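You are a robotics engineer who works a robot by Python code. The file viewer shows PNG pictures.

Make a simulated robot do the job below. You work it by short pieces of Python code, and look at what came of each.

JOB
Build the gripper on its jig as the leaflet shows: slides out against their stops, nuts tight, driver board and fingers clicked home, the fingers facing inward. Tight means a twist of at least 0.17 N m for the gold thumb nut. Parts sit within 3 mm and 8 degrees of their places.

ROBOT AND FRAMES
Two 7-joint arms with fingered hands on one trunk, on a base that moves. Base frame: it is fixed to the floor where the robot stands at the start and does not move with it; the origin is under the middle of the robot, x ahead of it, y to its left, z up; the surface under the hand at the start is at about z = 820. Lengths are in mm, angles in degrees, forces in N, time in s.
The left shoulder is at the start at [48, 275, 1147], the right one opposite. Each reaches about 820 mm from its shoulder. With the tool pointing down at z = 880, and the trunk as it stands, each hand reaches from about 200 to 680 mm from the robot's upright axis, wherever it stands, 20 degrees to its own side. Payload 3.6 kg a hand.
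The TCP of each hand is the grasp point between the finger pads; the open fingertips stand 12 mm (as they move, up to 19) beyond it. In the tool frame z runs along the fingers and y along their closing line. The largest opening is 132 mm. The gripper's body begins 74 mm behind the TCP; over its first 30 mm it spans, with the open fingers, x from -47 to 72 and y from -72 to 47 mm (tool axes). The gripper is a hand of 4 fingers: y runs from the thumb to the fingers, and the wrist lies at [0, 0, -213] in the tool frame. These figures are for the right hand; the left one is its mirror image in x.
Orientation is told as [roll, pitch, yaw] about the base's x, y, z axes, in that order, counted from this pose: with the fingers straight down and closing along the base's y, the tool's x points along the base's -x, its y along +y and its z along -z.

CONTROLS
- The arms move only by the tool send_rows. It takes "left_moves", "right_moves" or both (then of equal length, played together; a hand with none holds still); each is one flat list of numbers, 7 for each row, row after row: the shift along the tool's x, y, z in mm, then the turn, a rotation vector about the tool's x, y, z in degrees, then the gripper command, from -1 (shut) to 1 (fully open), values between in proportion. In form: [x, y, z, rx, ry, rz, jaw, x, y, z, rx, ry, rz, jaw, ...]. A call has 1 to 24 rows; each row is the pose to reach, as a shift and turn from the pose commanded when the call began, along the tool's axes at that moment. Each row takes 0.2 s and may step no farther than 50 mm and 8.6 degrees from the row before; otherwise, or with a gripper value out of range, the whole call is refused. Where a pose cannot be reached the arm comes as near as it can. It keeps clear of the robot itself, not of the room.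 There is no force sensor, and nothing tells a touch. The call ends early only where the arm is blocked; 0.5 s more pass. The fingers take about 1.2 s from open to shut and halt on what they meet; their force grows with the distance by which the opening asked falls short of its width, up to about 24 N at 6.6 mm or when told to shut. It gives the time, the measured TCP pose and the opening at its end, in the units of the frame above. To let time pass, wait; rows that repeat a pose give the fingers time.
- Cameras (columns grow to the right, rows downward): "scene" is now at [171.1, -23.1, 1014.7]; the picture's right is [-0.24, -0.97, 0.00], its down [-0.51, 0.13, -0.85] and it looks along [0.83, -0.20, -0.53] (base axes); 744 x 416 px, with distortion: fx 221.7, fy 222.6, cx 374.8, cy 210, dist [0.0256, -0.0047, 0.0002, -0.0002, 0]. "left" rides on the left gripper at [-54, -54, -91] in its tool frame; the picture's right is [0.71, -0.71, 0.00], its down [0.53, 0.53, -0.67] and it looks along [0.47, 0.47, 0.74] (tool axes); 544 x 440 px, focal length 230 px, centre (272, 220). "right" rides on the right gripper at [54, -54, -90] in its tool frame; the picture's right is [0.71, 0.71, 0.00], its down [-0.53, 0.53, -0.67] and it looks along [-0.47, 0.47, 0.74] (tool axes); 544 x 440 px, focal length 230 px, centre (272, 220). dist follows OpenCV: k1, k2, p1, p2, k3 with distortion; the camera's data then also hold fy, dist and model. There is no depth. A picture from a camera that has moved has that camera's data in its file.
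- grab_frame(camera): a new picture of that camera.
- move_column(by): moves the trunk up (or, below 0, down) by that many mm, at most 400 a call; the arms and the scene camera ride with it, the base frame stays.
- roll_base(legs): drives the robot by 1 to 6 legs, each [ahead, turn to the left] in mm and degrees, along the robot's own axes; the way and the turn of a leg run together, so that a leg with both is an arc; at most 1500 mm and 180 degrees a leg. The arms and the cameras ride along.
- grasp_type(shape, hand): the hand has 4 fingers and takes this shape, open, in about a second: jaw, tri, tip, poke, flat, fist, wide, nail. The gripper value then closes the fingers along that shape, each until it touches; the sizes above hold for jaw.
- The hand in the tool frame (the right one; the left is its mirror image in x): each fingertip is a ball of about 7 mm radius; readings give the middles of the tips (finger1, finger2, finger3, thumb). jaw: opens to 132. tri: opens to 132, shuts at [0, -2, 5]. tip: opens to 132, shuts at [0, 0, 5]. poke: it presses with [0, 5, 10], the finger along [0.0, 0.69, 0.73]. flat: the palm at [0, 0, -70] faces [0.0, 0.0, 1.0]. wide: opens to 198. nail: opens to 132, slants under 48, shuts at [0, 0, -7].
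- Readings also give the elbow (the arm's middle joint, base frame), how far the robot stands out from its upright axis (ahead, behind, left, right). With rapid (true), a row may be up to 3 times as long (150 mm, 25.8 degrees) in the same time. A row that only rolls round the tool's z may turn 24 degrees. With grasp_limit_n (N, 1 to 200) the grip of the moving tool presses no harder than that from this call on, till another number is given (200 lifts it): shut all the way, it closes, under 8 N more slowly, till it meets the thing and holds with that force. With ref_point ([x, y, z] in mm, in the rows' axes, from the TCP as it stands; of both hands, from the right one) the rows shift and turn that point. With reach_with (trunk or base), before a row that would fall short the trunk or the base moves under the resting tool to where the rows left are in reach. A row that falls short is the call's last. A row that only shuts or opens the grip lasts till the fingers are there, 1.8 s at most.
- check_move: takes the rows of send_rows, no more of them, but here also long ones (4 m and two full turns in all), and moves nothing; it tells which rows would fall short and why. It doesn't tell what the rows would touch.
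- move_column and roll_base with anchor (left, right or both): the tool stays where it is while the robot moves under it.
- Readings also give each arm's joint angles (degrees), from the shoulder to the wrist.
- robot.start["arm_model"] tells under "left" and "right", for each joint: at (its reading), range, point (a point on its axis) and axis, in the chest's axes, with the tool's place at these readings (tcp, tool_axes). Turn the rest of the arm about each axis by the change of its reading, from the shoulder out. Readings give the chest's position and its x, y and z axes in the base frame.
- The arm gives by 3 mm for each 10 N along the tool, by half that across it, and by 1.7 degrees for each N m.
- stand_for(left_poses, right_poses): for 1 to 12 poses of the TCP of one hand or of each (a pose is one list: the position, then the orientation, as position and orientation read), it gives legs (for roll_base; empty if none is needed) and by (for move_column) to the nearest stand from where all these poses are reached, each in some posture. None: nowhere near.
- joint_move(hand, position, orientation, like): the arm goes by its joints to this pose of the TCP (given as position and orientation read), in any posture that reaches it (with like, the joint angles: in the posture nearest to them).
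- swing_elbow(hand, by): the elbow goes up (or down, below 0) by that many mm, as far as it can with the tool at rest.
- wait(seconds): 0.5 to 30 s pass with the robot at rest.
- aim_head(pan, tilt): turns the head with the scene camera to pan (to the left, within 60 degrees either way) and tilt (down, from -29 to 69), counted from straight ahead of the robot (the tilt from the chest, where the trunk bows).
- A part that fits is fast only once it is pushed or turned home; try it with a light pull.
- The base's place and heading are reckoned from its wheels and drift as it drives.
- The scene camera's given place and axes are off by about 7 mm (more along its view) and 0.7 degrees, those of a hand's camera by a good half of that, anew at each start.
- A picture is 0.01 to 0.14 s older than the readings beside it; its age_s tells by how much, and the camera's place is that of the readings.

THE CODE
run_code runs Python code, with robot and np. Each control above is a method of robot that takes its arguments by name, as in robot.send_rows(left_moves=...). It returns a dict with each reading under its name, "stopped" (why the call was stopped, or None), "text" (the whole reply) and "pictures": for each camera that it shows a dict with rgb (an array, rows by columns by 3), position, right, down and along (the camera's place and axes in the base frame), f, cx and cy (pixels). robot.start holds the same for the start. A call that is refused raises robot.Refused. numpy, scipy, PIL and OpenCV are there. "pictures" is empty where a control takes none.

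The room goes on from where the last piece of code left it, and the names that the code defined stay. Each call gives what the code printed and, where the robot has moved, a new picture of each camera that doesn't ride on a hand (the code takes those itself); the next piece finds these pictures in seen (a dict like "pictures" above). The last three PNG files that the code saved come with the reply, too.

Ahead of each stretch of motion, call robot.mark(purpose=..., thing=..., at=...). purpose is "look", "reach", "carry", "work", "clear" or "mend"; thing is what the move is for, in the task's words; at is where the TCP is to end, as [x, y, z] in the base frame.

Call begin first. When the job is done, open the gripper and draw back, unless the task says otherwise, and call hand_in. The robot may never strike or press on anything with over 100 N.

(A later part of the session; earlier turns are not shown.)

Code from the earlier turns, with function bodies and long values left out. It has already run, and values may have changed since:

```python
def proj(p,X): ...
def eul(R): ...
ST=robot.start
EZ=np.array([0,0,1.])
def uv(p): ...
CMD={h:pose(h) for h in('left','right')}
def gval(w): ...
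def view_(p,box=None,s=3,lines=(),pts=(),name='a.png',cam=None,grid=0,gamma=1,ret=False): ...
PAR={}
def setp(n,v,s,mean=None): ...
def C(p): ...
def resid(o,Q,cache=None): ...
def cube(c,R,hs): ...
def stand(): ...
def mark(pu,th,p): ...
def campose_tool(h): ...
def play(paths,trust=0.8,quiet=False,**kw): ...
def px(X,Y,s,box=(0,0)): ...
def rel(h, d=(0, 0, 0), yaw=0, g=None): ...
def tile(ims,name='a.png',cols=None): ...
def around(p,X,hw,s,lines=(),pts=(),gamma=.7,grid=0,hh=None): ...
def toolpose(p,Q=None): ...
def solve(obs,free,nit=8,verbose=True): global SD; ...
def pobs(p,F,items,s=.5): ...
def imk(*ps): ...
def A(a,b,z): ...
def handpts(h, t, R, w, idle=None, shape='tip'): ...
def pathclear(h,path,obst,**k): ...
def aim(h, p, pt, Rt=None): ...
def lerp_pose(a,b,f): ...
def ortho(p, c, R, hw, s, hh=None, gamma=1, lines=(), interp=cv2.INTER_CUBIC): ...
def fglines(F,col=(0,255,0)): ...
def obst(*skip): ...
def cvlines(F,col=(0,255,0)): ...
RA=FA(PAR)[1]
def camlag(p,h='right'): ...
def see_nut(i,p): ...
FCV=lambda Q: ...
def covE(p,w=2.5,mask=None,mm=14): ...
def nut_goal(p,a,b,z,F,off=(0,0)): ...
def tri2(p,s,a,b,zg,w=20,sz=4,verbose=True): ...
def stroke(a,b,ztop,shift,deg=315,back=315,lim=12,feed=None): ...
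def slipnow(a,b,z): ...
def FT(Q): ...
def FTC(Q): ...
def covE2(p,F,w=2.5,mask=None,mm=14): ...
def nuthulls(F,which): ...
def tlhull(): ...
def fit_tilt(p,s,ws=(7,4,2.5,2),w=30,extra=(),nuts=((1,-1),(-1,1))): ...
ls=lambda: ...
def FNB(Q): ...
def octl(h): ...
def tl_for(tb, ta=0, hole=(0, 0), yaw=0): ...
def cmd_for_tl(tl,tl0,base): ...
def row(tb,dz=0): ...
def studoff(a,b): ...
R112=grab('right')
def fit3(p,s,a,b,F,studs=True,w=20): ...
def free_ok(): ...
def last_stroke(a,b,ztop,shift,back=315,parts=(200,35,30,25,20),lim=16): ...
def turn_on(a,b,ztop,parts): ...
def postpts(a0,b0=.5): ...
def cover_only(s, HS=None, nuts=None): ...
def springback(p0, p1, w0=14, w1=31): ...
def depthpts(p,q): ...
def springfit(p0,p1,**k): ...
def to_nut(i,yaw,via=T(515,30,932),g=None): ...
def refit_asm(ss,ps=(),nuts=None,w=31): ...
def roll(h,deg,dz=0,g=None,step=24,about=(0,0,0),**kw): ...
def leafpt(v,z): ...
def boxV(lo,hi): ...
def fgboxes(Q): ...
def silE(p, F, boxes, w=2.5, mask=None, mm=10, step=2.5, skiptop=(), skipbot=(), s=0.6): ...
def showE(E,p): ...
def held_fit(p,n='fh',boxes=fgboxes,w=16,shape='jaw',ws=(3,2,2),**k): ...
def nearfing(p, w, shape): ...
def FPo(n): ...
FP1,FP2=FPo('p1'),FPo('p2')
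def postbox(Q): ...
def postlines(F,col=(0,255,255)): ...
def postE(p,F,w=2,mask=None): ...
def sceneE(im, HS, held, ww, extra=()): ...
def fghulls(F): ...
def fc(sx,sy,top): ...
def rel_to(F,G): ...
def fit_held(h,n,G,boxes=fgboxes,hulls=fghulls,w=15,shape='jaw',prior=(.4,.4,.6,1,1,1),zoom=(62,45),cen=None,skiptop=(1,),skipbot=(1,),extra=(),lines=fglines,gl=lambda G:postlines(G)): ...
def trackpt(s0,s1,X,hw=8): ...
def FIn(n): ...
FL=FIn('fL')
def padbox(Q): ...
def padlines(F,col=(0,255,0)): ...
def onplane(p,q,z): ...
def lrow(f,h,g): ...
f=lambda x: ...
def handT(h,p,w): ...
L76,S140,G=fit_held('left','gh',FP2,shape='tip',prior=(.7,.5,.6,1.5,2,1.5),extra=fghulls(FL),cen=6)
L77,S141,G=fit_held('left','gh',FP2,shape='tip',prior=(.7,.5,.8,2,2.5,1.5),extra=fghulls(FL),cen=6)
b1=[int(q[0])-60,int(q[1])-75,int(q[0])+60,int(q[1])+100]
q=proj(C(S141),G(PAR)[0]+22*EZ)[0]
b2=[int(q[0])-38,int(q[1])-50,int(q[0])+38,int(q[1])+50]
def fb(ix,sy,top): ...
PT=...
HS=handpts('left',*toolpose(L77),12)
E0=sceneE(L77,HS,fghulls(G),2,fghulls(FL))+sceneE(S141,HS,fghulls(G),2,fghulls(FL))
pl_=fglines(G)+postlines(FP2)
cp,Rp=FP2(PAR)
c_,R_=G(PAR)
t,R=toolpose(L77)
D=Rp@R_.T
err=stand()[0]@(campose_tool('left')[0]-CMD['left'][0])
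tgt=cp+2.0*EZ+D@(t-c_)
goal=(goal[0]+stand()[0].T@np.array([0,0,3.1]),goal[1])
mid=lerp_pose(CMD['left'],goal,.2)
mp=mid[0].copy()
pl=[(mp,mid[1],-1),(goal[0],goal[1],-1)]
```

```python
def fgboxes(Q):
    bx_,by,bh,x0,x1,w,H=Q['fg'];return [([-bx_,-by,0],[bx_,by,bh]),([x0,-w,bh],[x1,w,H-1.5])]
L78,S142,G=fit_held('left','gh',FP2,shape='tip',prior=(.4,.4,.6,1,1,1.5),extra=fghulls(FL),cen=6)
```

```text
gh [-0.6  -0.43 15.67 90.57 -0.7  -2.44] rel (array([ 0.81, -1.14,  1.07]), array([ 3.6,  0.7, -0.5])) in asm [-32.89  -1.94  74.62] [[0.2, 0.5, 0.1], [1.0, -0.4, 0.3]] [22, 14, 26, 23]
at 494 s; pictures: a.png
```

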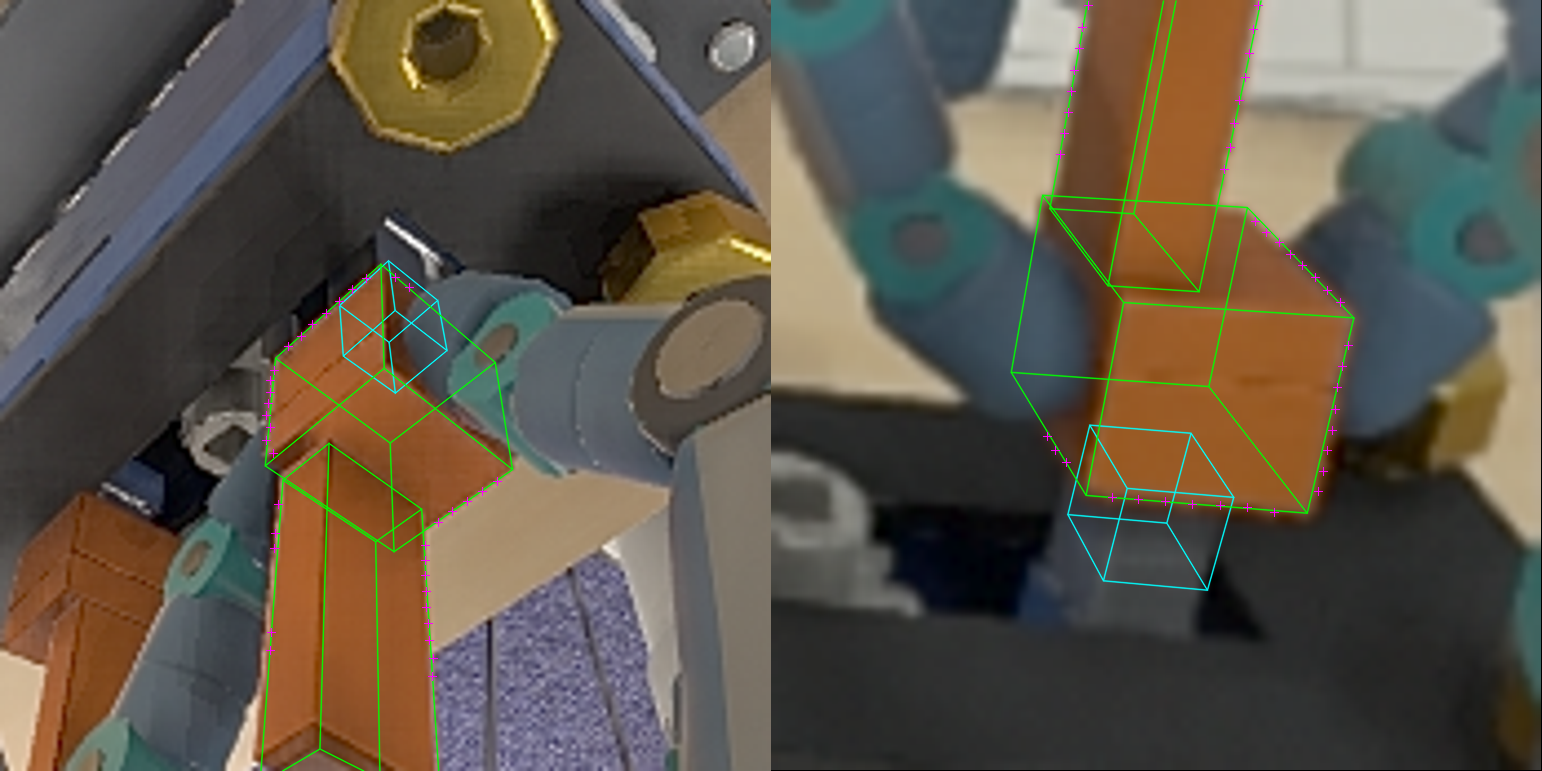

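```python
def zoom2(p,s,F):
    q=proj(C(p),F(PAR)[0]+22*EZ)[0];b1=[int(q[0])-60,int(q[1])-75,int(q[0])+60,int(q[1])+100];q=proj(C(s),F(PAR)[0]+22*EZ)[0];b2=[int(q[0])-38,int(q[1])-50,int(q[0])+38,int(q[1])+50]
    tile([view_(p,b1,6,gamma=.7,ret=True),view_(s,b2,10.5,gamma=.7,ret=True)],'a.png');return b1,b2
b1,b2=zoom2(L78,S142,G)
```

```text
at 494 s; pictures: a.png
```

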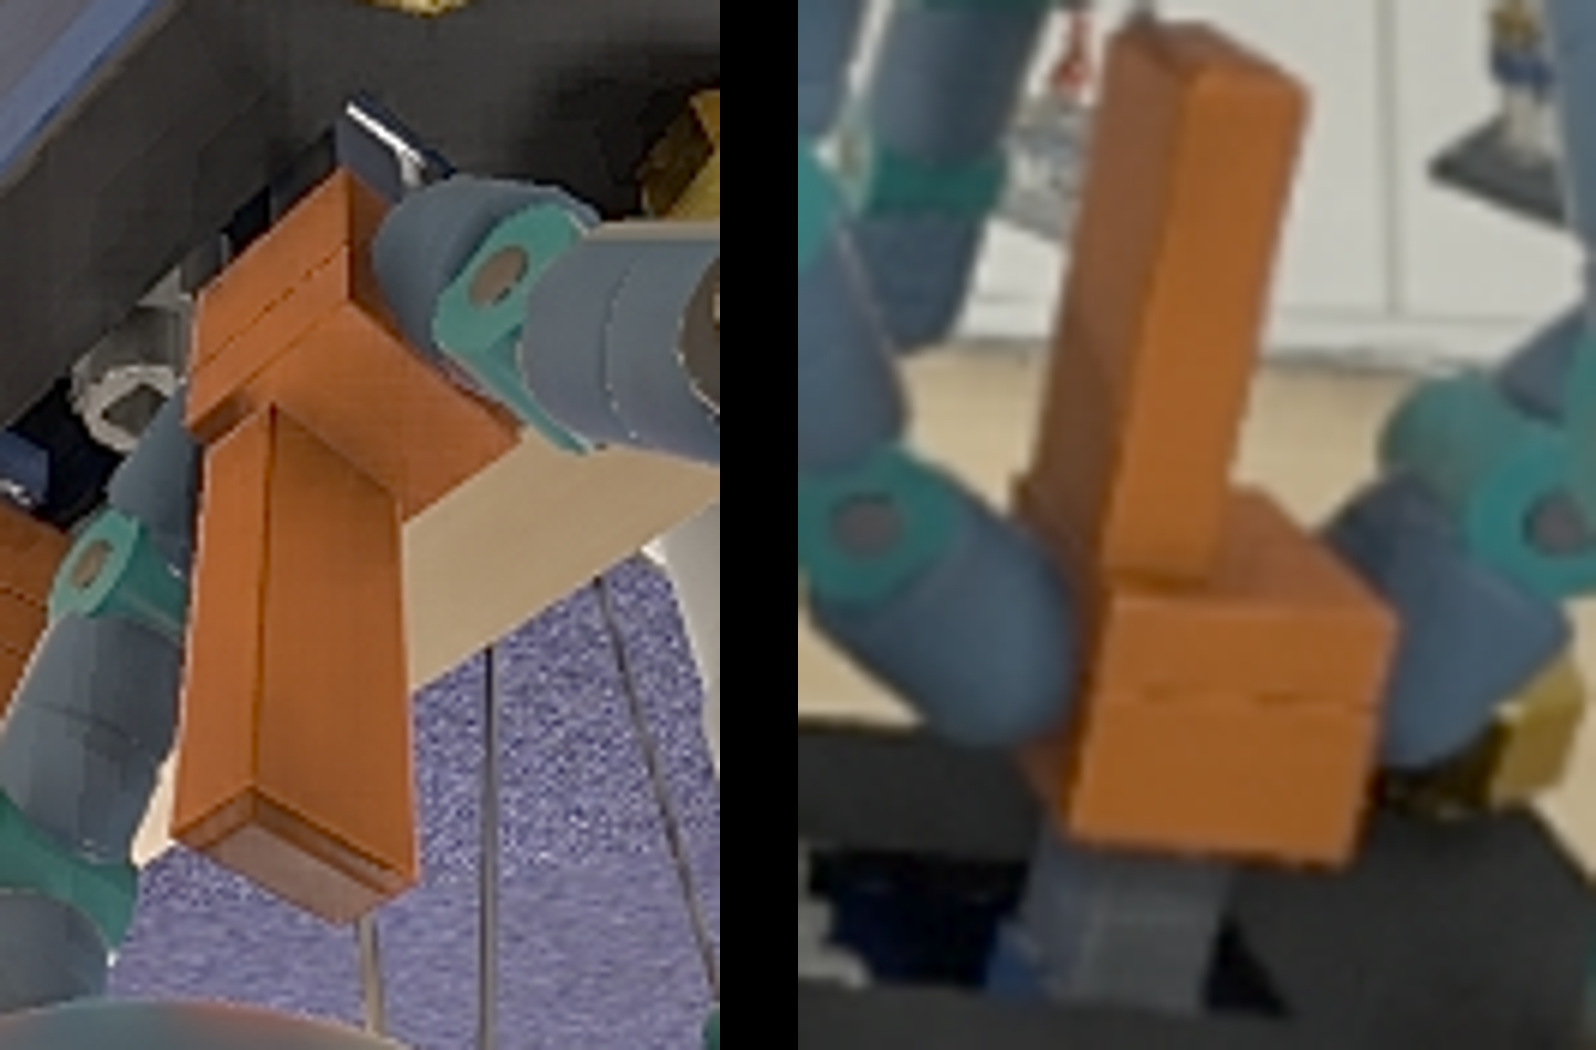

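```python
PT2=pobs(L78,G,[(k,px(x,y,6,b1)) for k,x,y in[(fc(-1,-1,0),345,165),(fc(-1,-1,1),352,303),(fc(1,-1,0),194,293),(fc(1,-1,1),187,432),(fc(-1,1,1),520,433),(fb(0,-1,0),274,404),(fb(0,-1,1),253,785),(fb(1,-1,1),171,836),(fb(0,1,1),417,880)]],.4)
PT2+=pobs(S142,G,[(k,px(x-798,y,10.5,b2)) for k,x,y in[(fc(1,1,0),1070,842),(fc(-1,1,0),1355,864),(fc(1,1,1),1113,597),(fc(-1,1,1),1396,615),(fc(1,-1,1),1016,478),(fb(0,1,1),1310,96),(fb(1,1,1),1190,84),(fb(1,-1,1),1108,35)]],.5)
setp('gh',PAR['gh'],[1.5,1.5,1.5,4,6,6]);setp('fg',PAR['fg'],[.2,.2,.3,.2,.2,.15,.3]);setp('hc',PAR['hc'],[.4]);HS=handpts('left',*toolpose(L78),12)
E0=sceneE(L78,HS,fghulls(G),2,fghulls(FL))+sceneE(S142,HS,fghulls(G),2,fghulls(FL))
solve(E0+PT2,['gh','fg','hc']+imk(L78,S142));print(rel_to(G,FP2),rel_to(G,FT),[np.round(resid(x,PAR),1).tolist() for x in PT2])
def postlines(F,col=(0,255,255)): c,R=F(PAR);h=PAR['pg'][0];return [(l,col) for l in cube(c-9.3*R[:,2],R,[h,h,8.7])]
pl_=fglines(G)+postlines(FP2)
tile([view_(L78,b1,6,gamma=.6,ret=True,lines=pl_,cam=C(L78)),view_(S142,b2,10.5,gamma=.6,ret=True,lines=pl_,cam=C(S142))],'a.png')
```

```text
gh [ 0.27 -0.32 16.37 90.62 -0.05 -0.6 ] +- [0.22 0.21 0.36 0.48 0.31 0.31]
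fg [ 9.85 10.61 21.    2.13 10.11  7.7  60.85] +- [0.1  0.12 0.2  0.15 0.16 0.1  0.3 ]
hc [59.93] +- [0.23]
(array([ 1.  , -0.32,  1.12]), array([ 5.4,  0.1, -0.5])) (array([-32.7 ,  -1.12,  74.67]), array([ 5.4,  0.1, -0.5])) [[0.3, 0.1], [-0.6, -0.7], [1.8, 0.0], [0.2, 0.1], [0.2, 1.2], [-0.1, -0.4], [-0.0, 0.2], [0.2, 0.0], [0.1, -0.4], [-0.2, -0.3], [-1.4, -0.1], [0.1, -0.1], [0.1, 0.2], [-0.2, -0.5], [-0.2, -0.3], [-0.1, 0.3], [-0.3, -0.2]]
at 494 s; pictures: a.png
```

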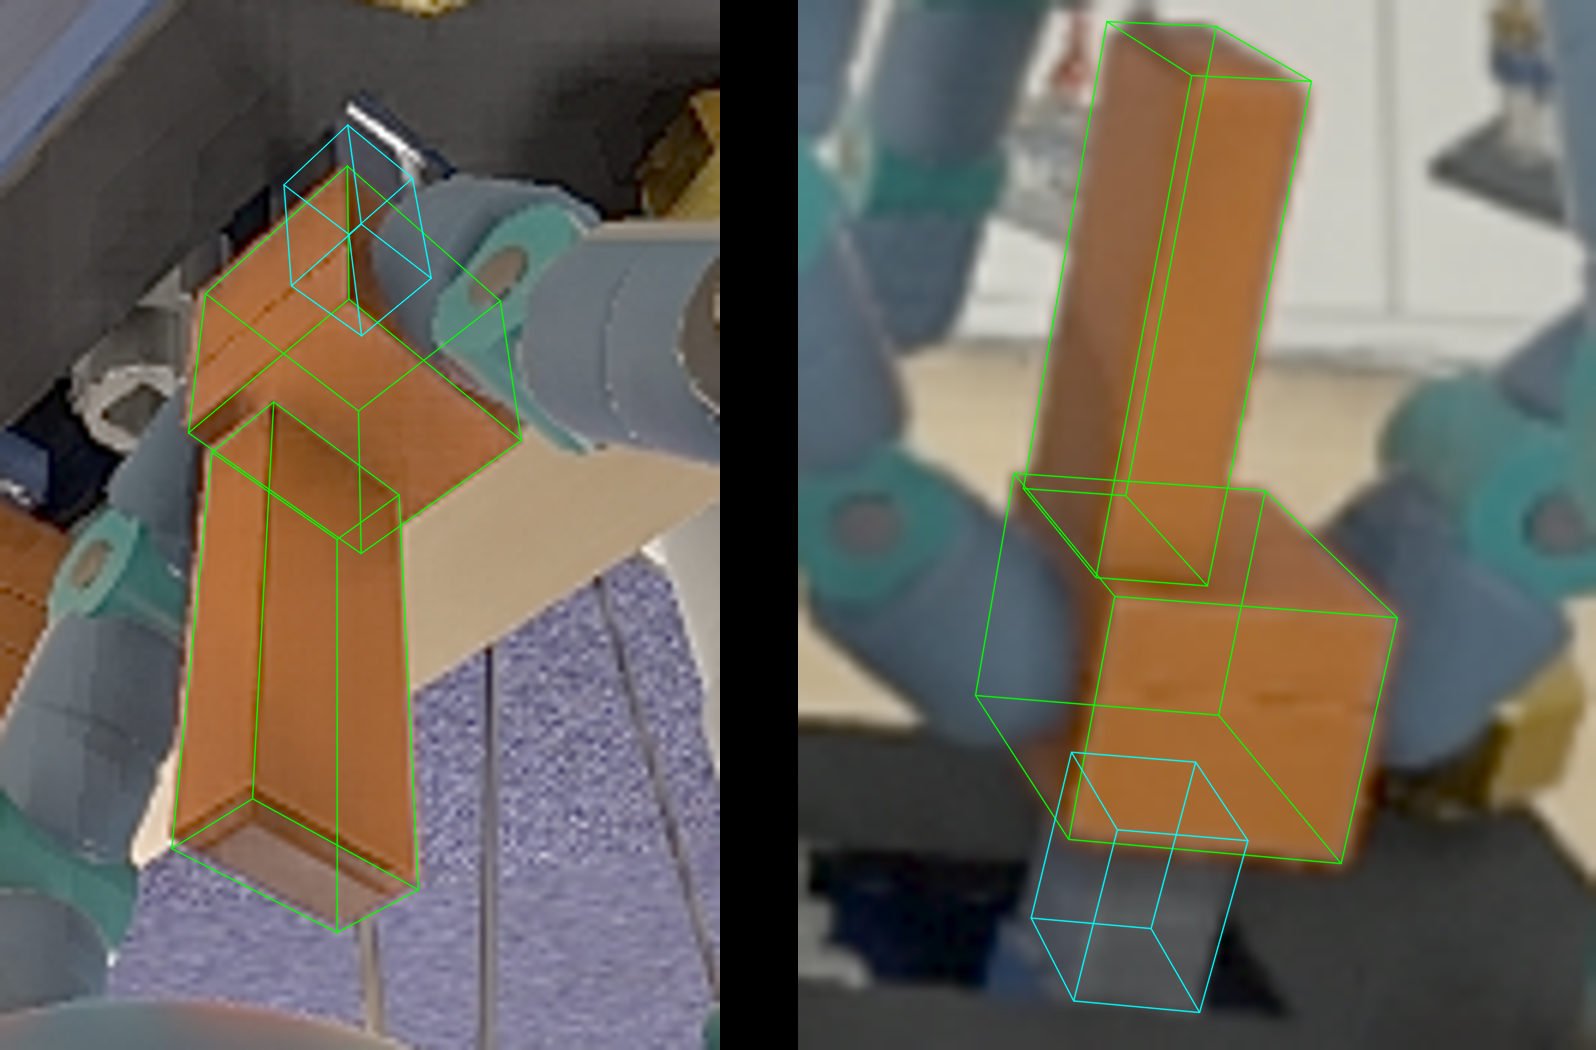

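```python
X=FP2(PAR)[0];c=[]
for k in [k for k in globals() if k[0] in 'LR' and k[1:].isdigit() and isinstance(globals()[k],dict) and 'id' in globals()[k] and globals()[k]['id']>=R112['id']]:
    p=globals()[k];cam=C(p);q=proj(cam,X)[0];dd=(X-cam['position'])@cam['along']
    if dd>10 and 5<q[0]<539 and 5<q[1]<330: c.append(k);print(k,q.round(),(RA.T@(cam['position']-X)).round())
tile([around(globals()[k],X-5*EZ,26,7.5,gamma=.6,lines=postlines(FP2)) for k in c[:12]],'a.png',cols=4)
```

```text
R112 [339. 170.] [-55.  47. 109.]
R113 [343. 186.] [-55.  49.  96.]
R114 [330. 229.] [-99.  14.  95.]
R115 [312. 246.] [-107.  -11.   93.]
R116 [328. 232.] [-98.  14.  93.]
R117 [329. 231.] [-97.  14.  93.]
R118 [290. 256.] [-106.  -39.   92.]
R119 [292. 254.] [-107.  -40.   93.]
R123 [ 60. 115.] [ 54.  87. 110.]
R124 [ 44. 122.] [ 55.  87. 100.]
R131 [361.  94.] [ 10. -50. 117.]
R132 [371. 104.] [ 11. -52. 106.]
R133 [379. 106.] [ 11. -51.  99.]
R134 [381. 107.] [ 12. -51.  97.]
R135 [381. 107.] [ 12. -51.  98.]
R136 [379. 107.] [ 11. -51.  98.]
R137 [381. 105.] [ 13. -51.  99.]
R138 [384. 105.] [ 13. -51.  98.]
L76 [274. 185.] [-52. -55. 120.]
L77 [270. 190.] [-54. -53. 112.]
L78 [275. 188.] [-54. -66. 107.]
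at 494 s; pictures: a.png
```

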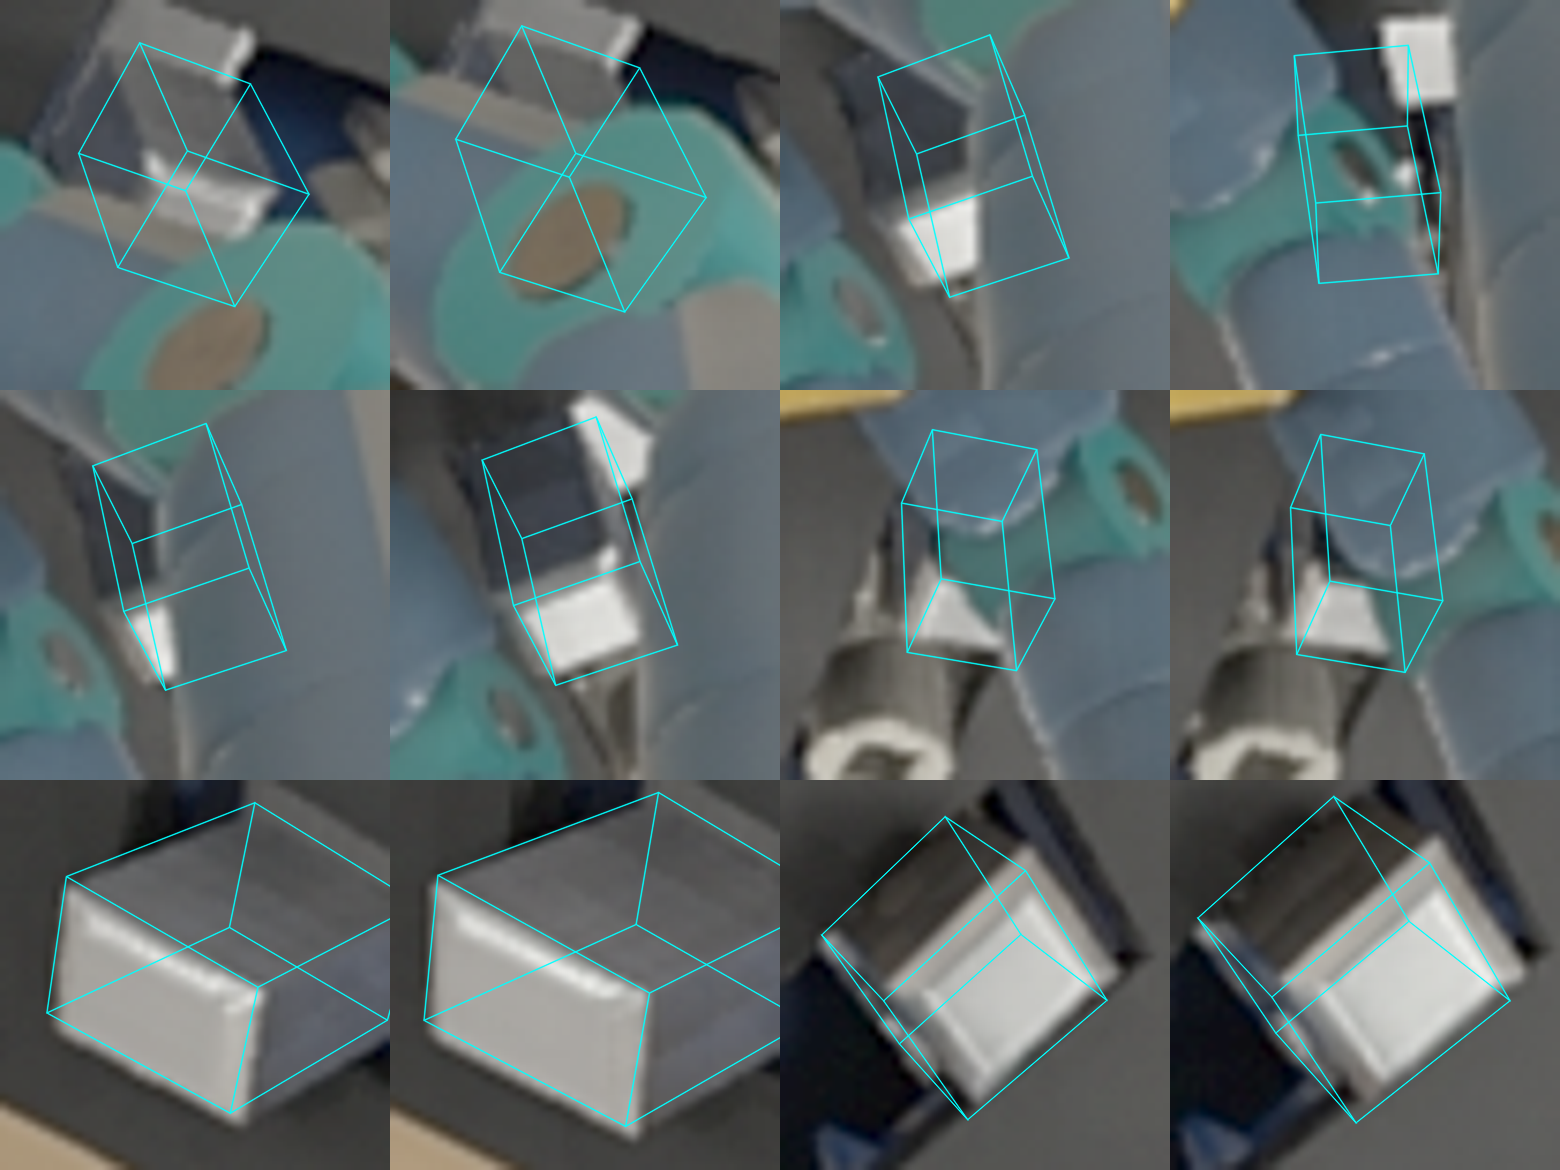

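```python
c,R=FT(PAR);grid=[(np.array([[x,-9],[x,9]]),(0,255,0)) for x in(-5,0,5)]+[(np.array([[-9,y],[9,y]]),(0,255,0)) for y in(-5,0,5)]
tile([ortho(p,c+R@[-39.5,-5,53.4],R,12,21,gamma=.6,lines=grid) for p in(L76,L77,L78)]+[ortho(p,c+R@[-39.5,-5,58.95],R,12,21,gamma=.5,lines=grid+[(l,(255,0,0)) for l,_ in cvlines(FTC)[4:5]]) for p in(L76,L77,L78)],'a.png',cols=3)
```

```text
at 494 s; pictures: a.png
```

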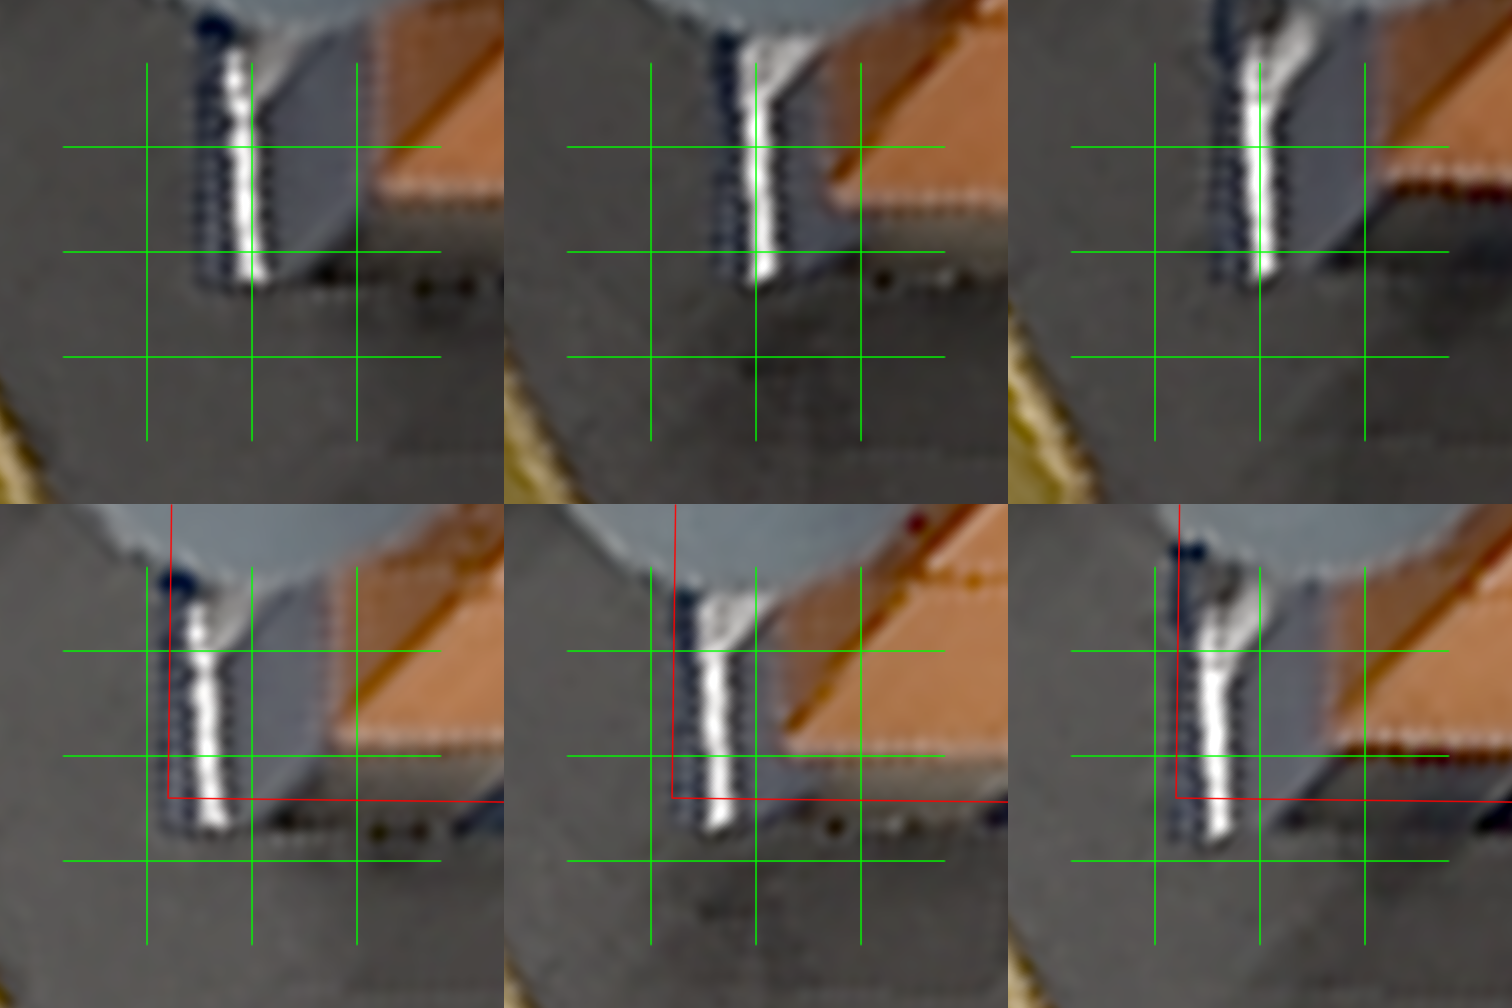

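```python
setp('p2',[-33.5,-1.7,73.55,0],[.4,.5,.2,1])
cp,Rp=FP2(PAR);c_,R_=G(PAR);t,R=toolpose(L78);D=Rp@R_.T
goal=aim('left',L78,cp+1.3*EZ+D@(t-c_),D@R);print(uv(goal[0]-CMD['left'][0]),eul(stand()[0]@goal[1]))
play({'left':[(goal[0],goal[1],-1)]},trust=0);print(ST['left_fingertips'])
```

```text
[-0.98 -0.8   0.3 ] [  0.15   0.67 -21.2 ]
left t 494.2 uvz [552.9 150.4 931.3] eul [  0.2   0.5 -21.1] err(uvz) cam [ 0.7 -1.6  0.6] read [-0.8  0.3  1.1] [-0.  -0.2  0.1] w 15.2 q [ 89  14 -71  94 -93  92  10]
[[-75.4, -0.7, 4.4], [-0.2, 11.9, 4.0], [75.9, 0.0, 4.4], [-0.2, -11.6, 4.4]]
at 494 s; pictures: scene
```

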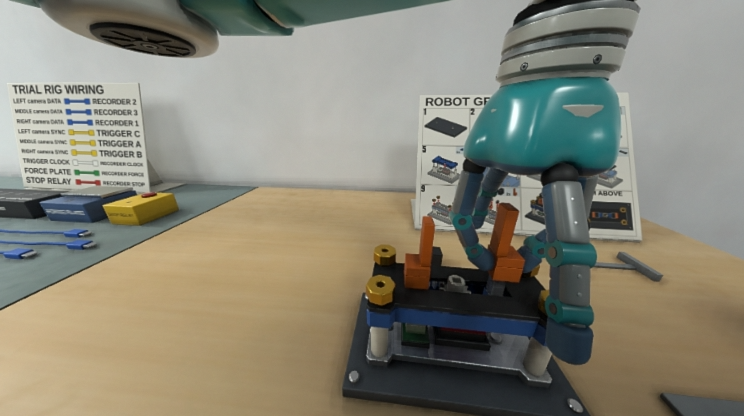

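```python
L79,S143,G=fit_held('left','gh',FP2,shape='tip',prior=(.25,.25,.3,.6,.5,.6),extra=fghulls(FL),cen=6)
b1,b2=zoom2(L79,S143,G);pl_=fglines(G)+postlines(FP2)
tile([view_(L79,b1,6,gamma=.6,ret=True,lines=pl_,cam=C(L79)),view_(S143,b2,10.5,gamma=.6,ret=True,lines=pl_,cam=C(S143))],'a.png')
```

```text
gh [-0.13 -0.28 16.04 90.71  0.17 -0.38] rel (array([-0.97,  0.74,  2.13]), array([ 0.2, -0.3,  0.3])) in asm [-34.47  -0.96  75.68] [[-0.6, 0.1, -0.4], [0.7, -0.9, 0.3]] [22, 26, 28, 24]
at 494 s; pictures: a.png
```

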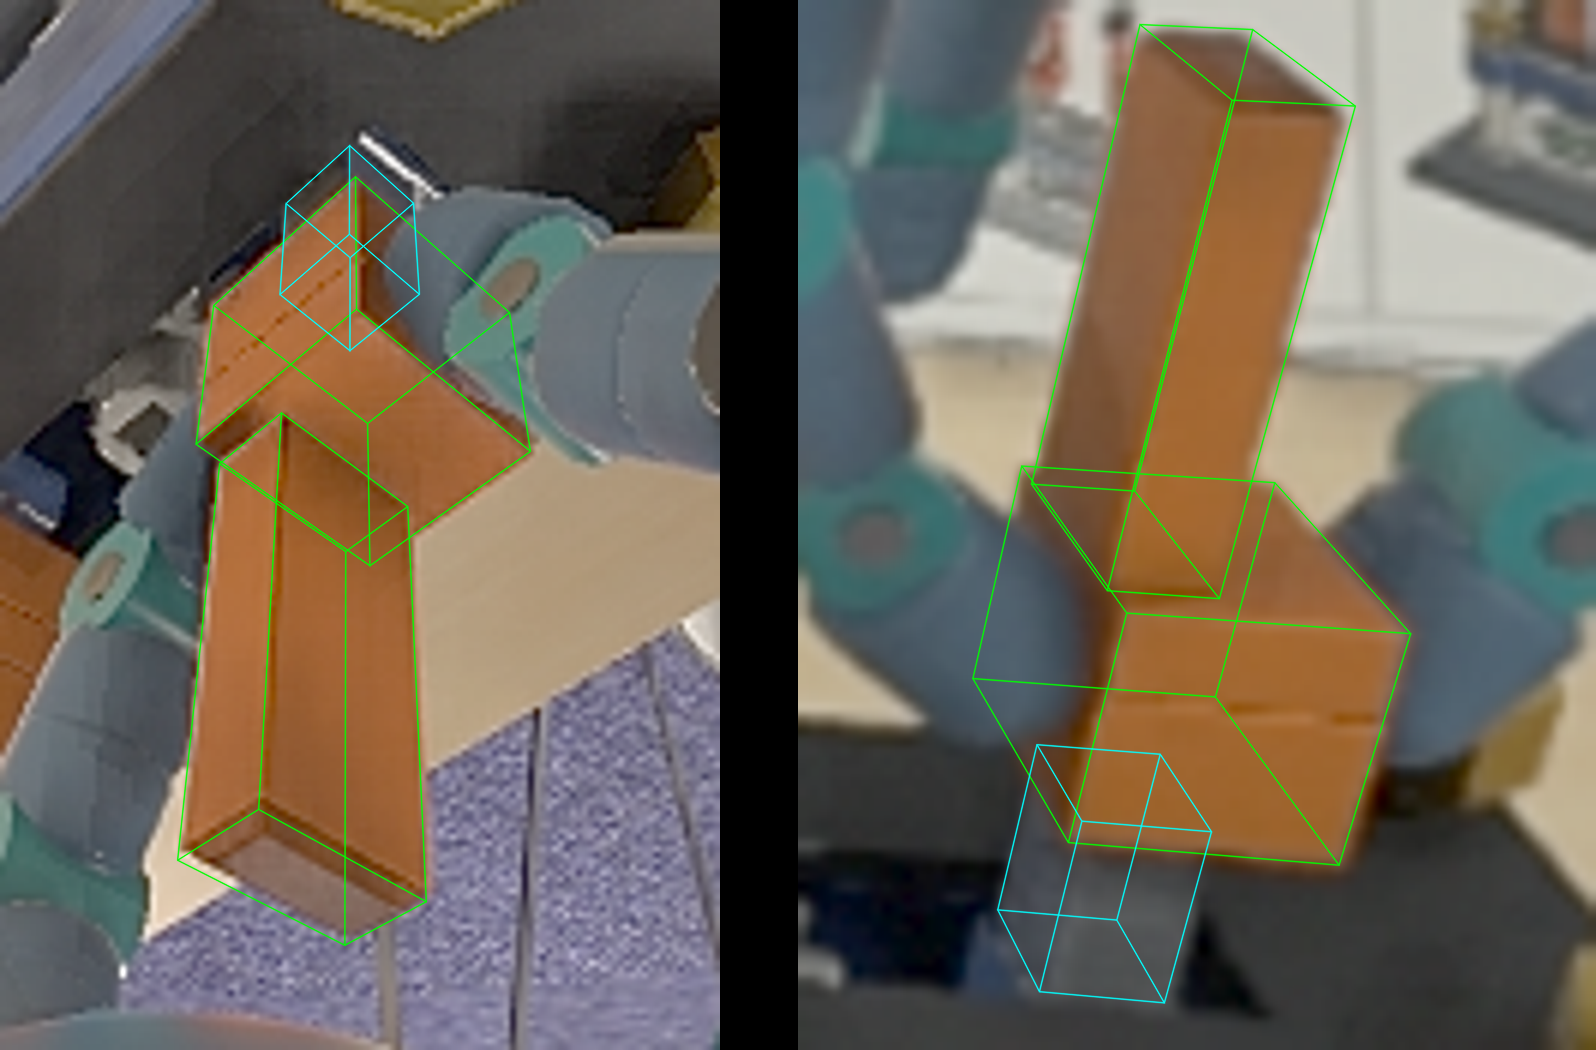

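```python
d=RA@np.array([.9,-.65,0])
play({'left':[rel('left',d+[0,0,-.8]),rel('left',d+[0,0,-2.3]),rel('left',d+[0,0,-3.8])]},trust=0);print(ST['left_fingertips'])
```

```text
left t 495.0 uvz [553.5 151.9 927.7] eul [  0.2   0.6 -21.2] err(uvz) cam [ 0.7 -0.9  0.9] read [ 0.1 -0.7  0.6] [-0.  -0.1  0. ] w 14.8 q [ 89  15 -71  95 -93  92  10]
[[-75.4, -0.7, 4.4], [0.6, 11.0, 4.0], [75.9, 0.0, 4.4], [0.5, -11.5, 3.0]]
at 495 s; pictures: scene
```

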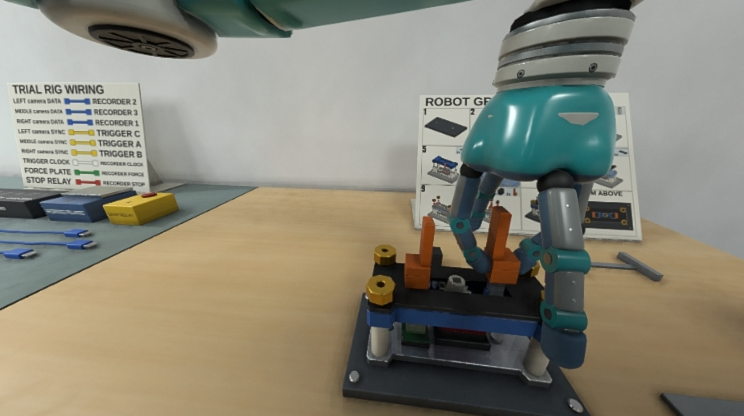

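```python
L80,S144,G=fit_held('left','gh',FP2,shape='tip',prior=(.4,.3,.4,.8,.8,2),extra=fghulls(FL),cen=6)
b1,b2=zoom2(L80,S144,G);pl_=fglines(G)+postlines(FP2)
tile([view_(L80,b1,6,gamma=.6,ret=True,lines=pl_,cam=C(L80)),view_(S144,b2,10.5,gamma=.6,ret=True,lines=pl_,cam=C(S144))],'a.png');springfit(L79,L80) if False else None
```

```text
gh [-0.19 -0.42 15.75 91.01 -1.75  0.26] rel (array([ 0.7 , -0.58, -0.95]), array([0.7, 1.6, 0.6])) in asm [-32.8   -2.28  72.6 ] [[-0.1, 0.2, -0.0], [0.7, -0.8, 0.4]] [22, 27, 27, 22]
at 495 s; pictures: a.png
```

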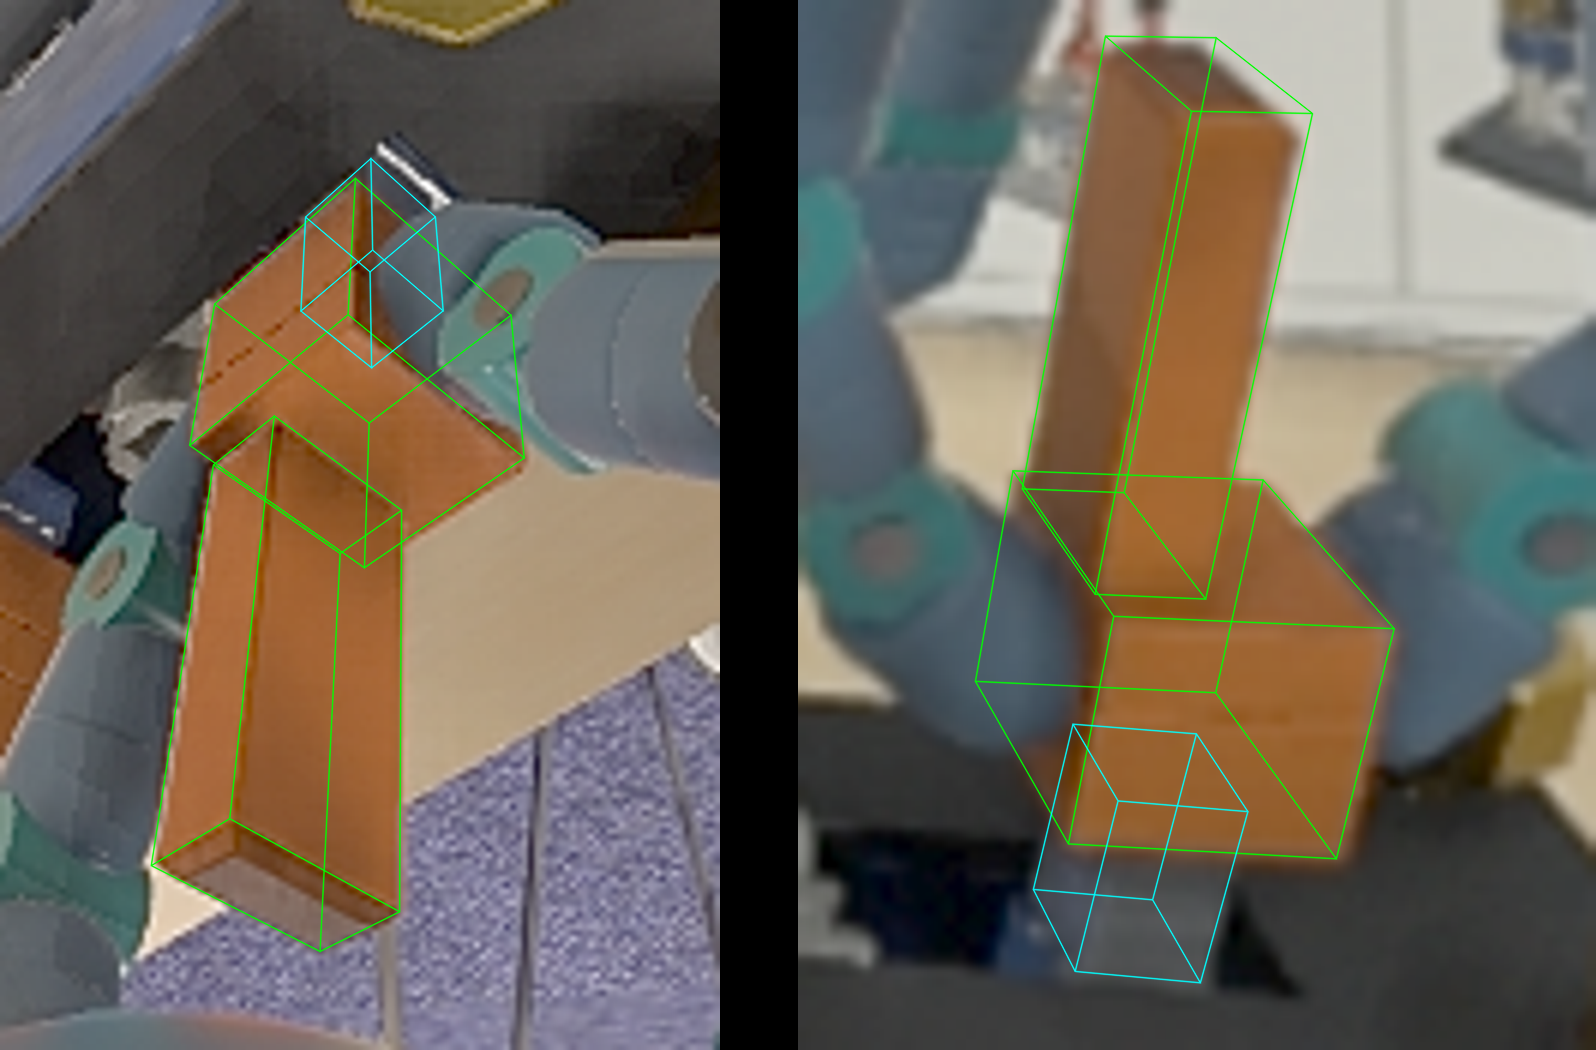

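```python
d=RA@np.array([-.45,.3,0])
play({'left':[rel('left',d),rel('left',d+[0,0,-1.5])]},trust=0);print(ST['left_fingertips'])
```

```text
left t 495.9 uvz [553.6 151.4 925. ] eul [  0.1   0.6 -21.1] err(uvz) cam [ 1.  -1.  -0.4] read [ 0.3 -0.1  0.3] [-0.  -0.1  0.1] w 14.7 q [ 89  14 -71  94 -93  92  10]
[[-75.4, -0.7, 4.4], [0.6, 11.0, 4.0], [75.9, 0.0, 4.4], [0.0, -10.5, 3.9]]
at 496 s; pictures: scene
```

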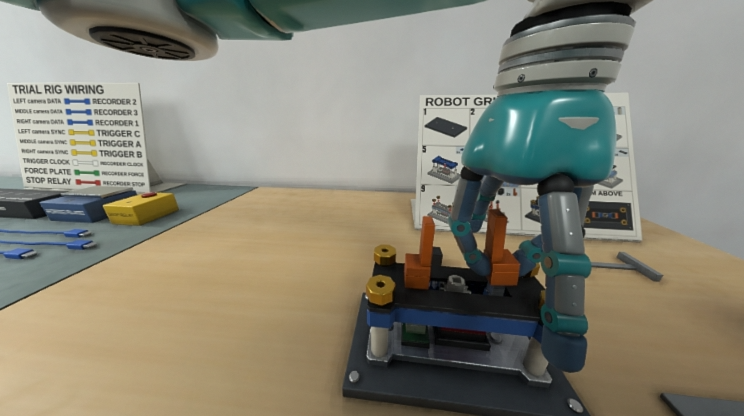

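```python
L81,S145,G=fit_held('left','gh',FP2,shape='tip',prior=(.4,.3,.4,.8,1.5,2),extra=fghulls(FL),cen=6)
b1,b2=zoom2(L81,S145,G);pl_=fglines(G)+postlines(FP2)
tile([view_(L81,b1,6,gamma=.6,ret=True,lines=pl_,cam=C(L81)),view_(S145,b2,10.5,gamma=.6,ret=True,lines=pl_,cam=C(S145))],'a.png')
```

```text
gh [-0.26 -0.69 15.32 91.15 -5.36 -0.13] rel (array([-0.39, -0.53, -2.96]), array([0.4, 5.3, 0.8])) in asm [-33.89  -2.23  70.59] [[-0.3, 0.0, 0.3], [0.6, -0.9, 0.4]] [22, 27, 27, 20]
at 496 s; pictures: a.png
```

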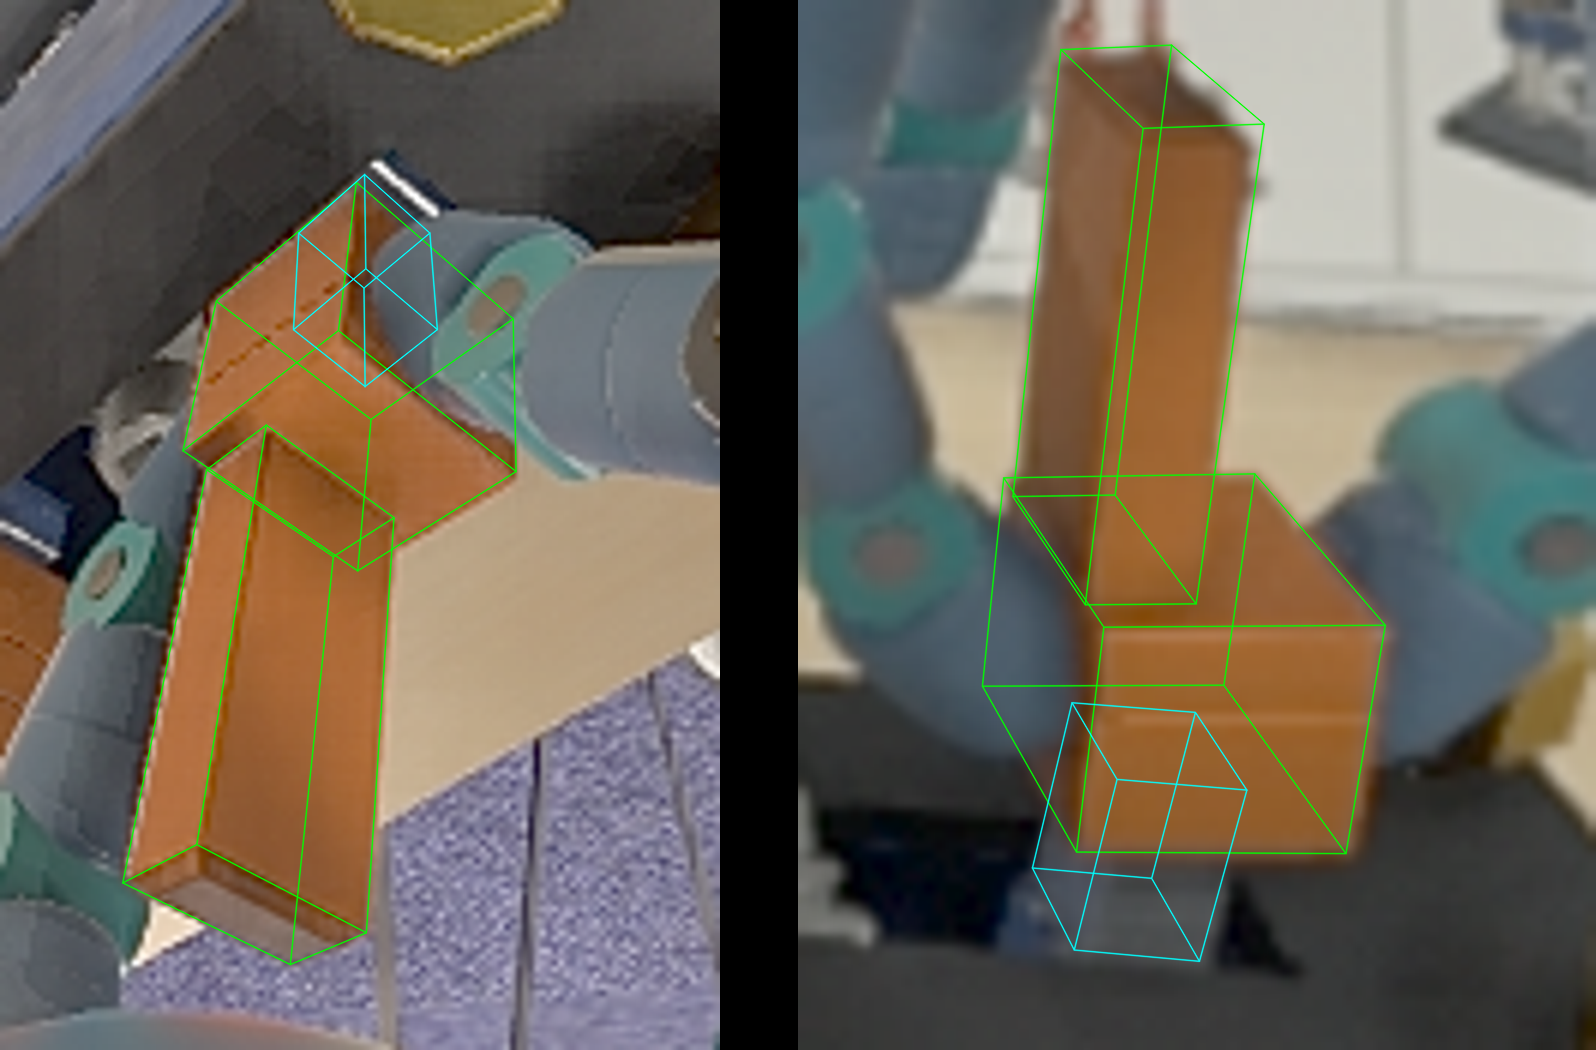

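```python
mark('work','orange finger',A(-34,-1.5,77))
d=RA@np.array([-1.2,.3,0])
play({'left':[rel('left',d),rel('left',d+[0,0,-1.5]),rel('left',d+[0,0,-3.5])]},trust=0);print(ST['left_fingertips'])
```

```text
left t 496.8 uvz [553.6 150.  921.9] eul [  0.1   0.7 -21.1] err(uvz) cam [ 1.3 -1.2 -0. ] read [1.8 0.1 0.5] [-0.   0.   0.1] w 14.7 q [ 88  14 -72  94 -94  92  10]
[[-75.4, -0.7, 4.4], [0.6, 11.0, 4.0], [75.9, 0.0, 4.4], [0.0, -10.5, 3.9]]
at 497 s; pictures: scene
```

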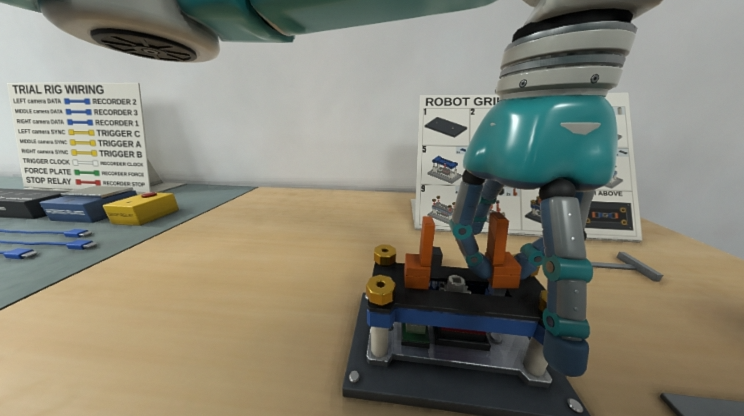

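```python
PAR['gh'][4]=-3
L82,S146,G=fit_held('left','gh',FP2,shape='tip',prior=(.4,.3,.4,.8,3,2),extra=fghulls(FL),cen=6)
b1,b2=zoom2(L82,S146,G);pl_=fglines(G)+postlines(FP2)
tile([view_(L82,b1,6,gamma=.6,ret=True,lines=pl_,cam=C(L82)),view_(S146,b2,10.5,gamma=.6,ret=True,lines=pl_,cam=C(S146))],'a.png')
```

```text
gh [-0.28 -1.08 15.04 90.78 -5.75 -0.2 ] rel (array([-2.17, -0.34, -5.36]), array([0.4, 5.7, 0.5])) in asm [-35.67  -2.04  68.19] [[-0.6, 0.1, 0.7], [0.7, -0.7, 0.4]] [23, 27, 26, 20]
at 497 s; pictures: a.png
```

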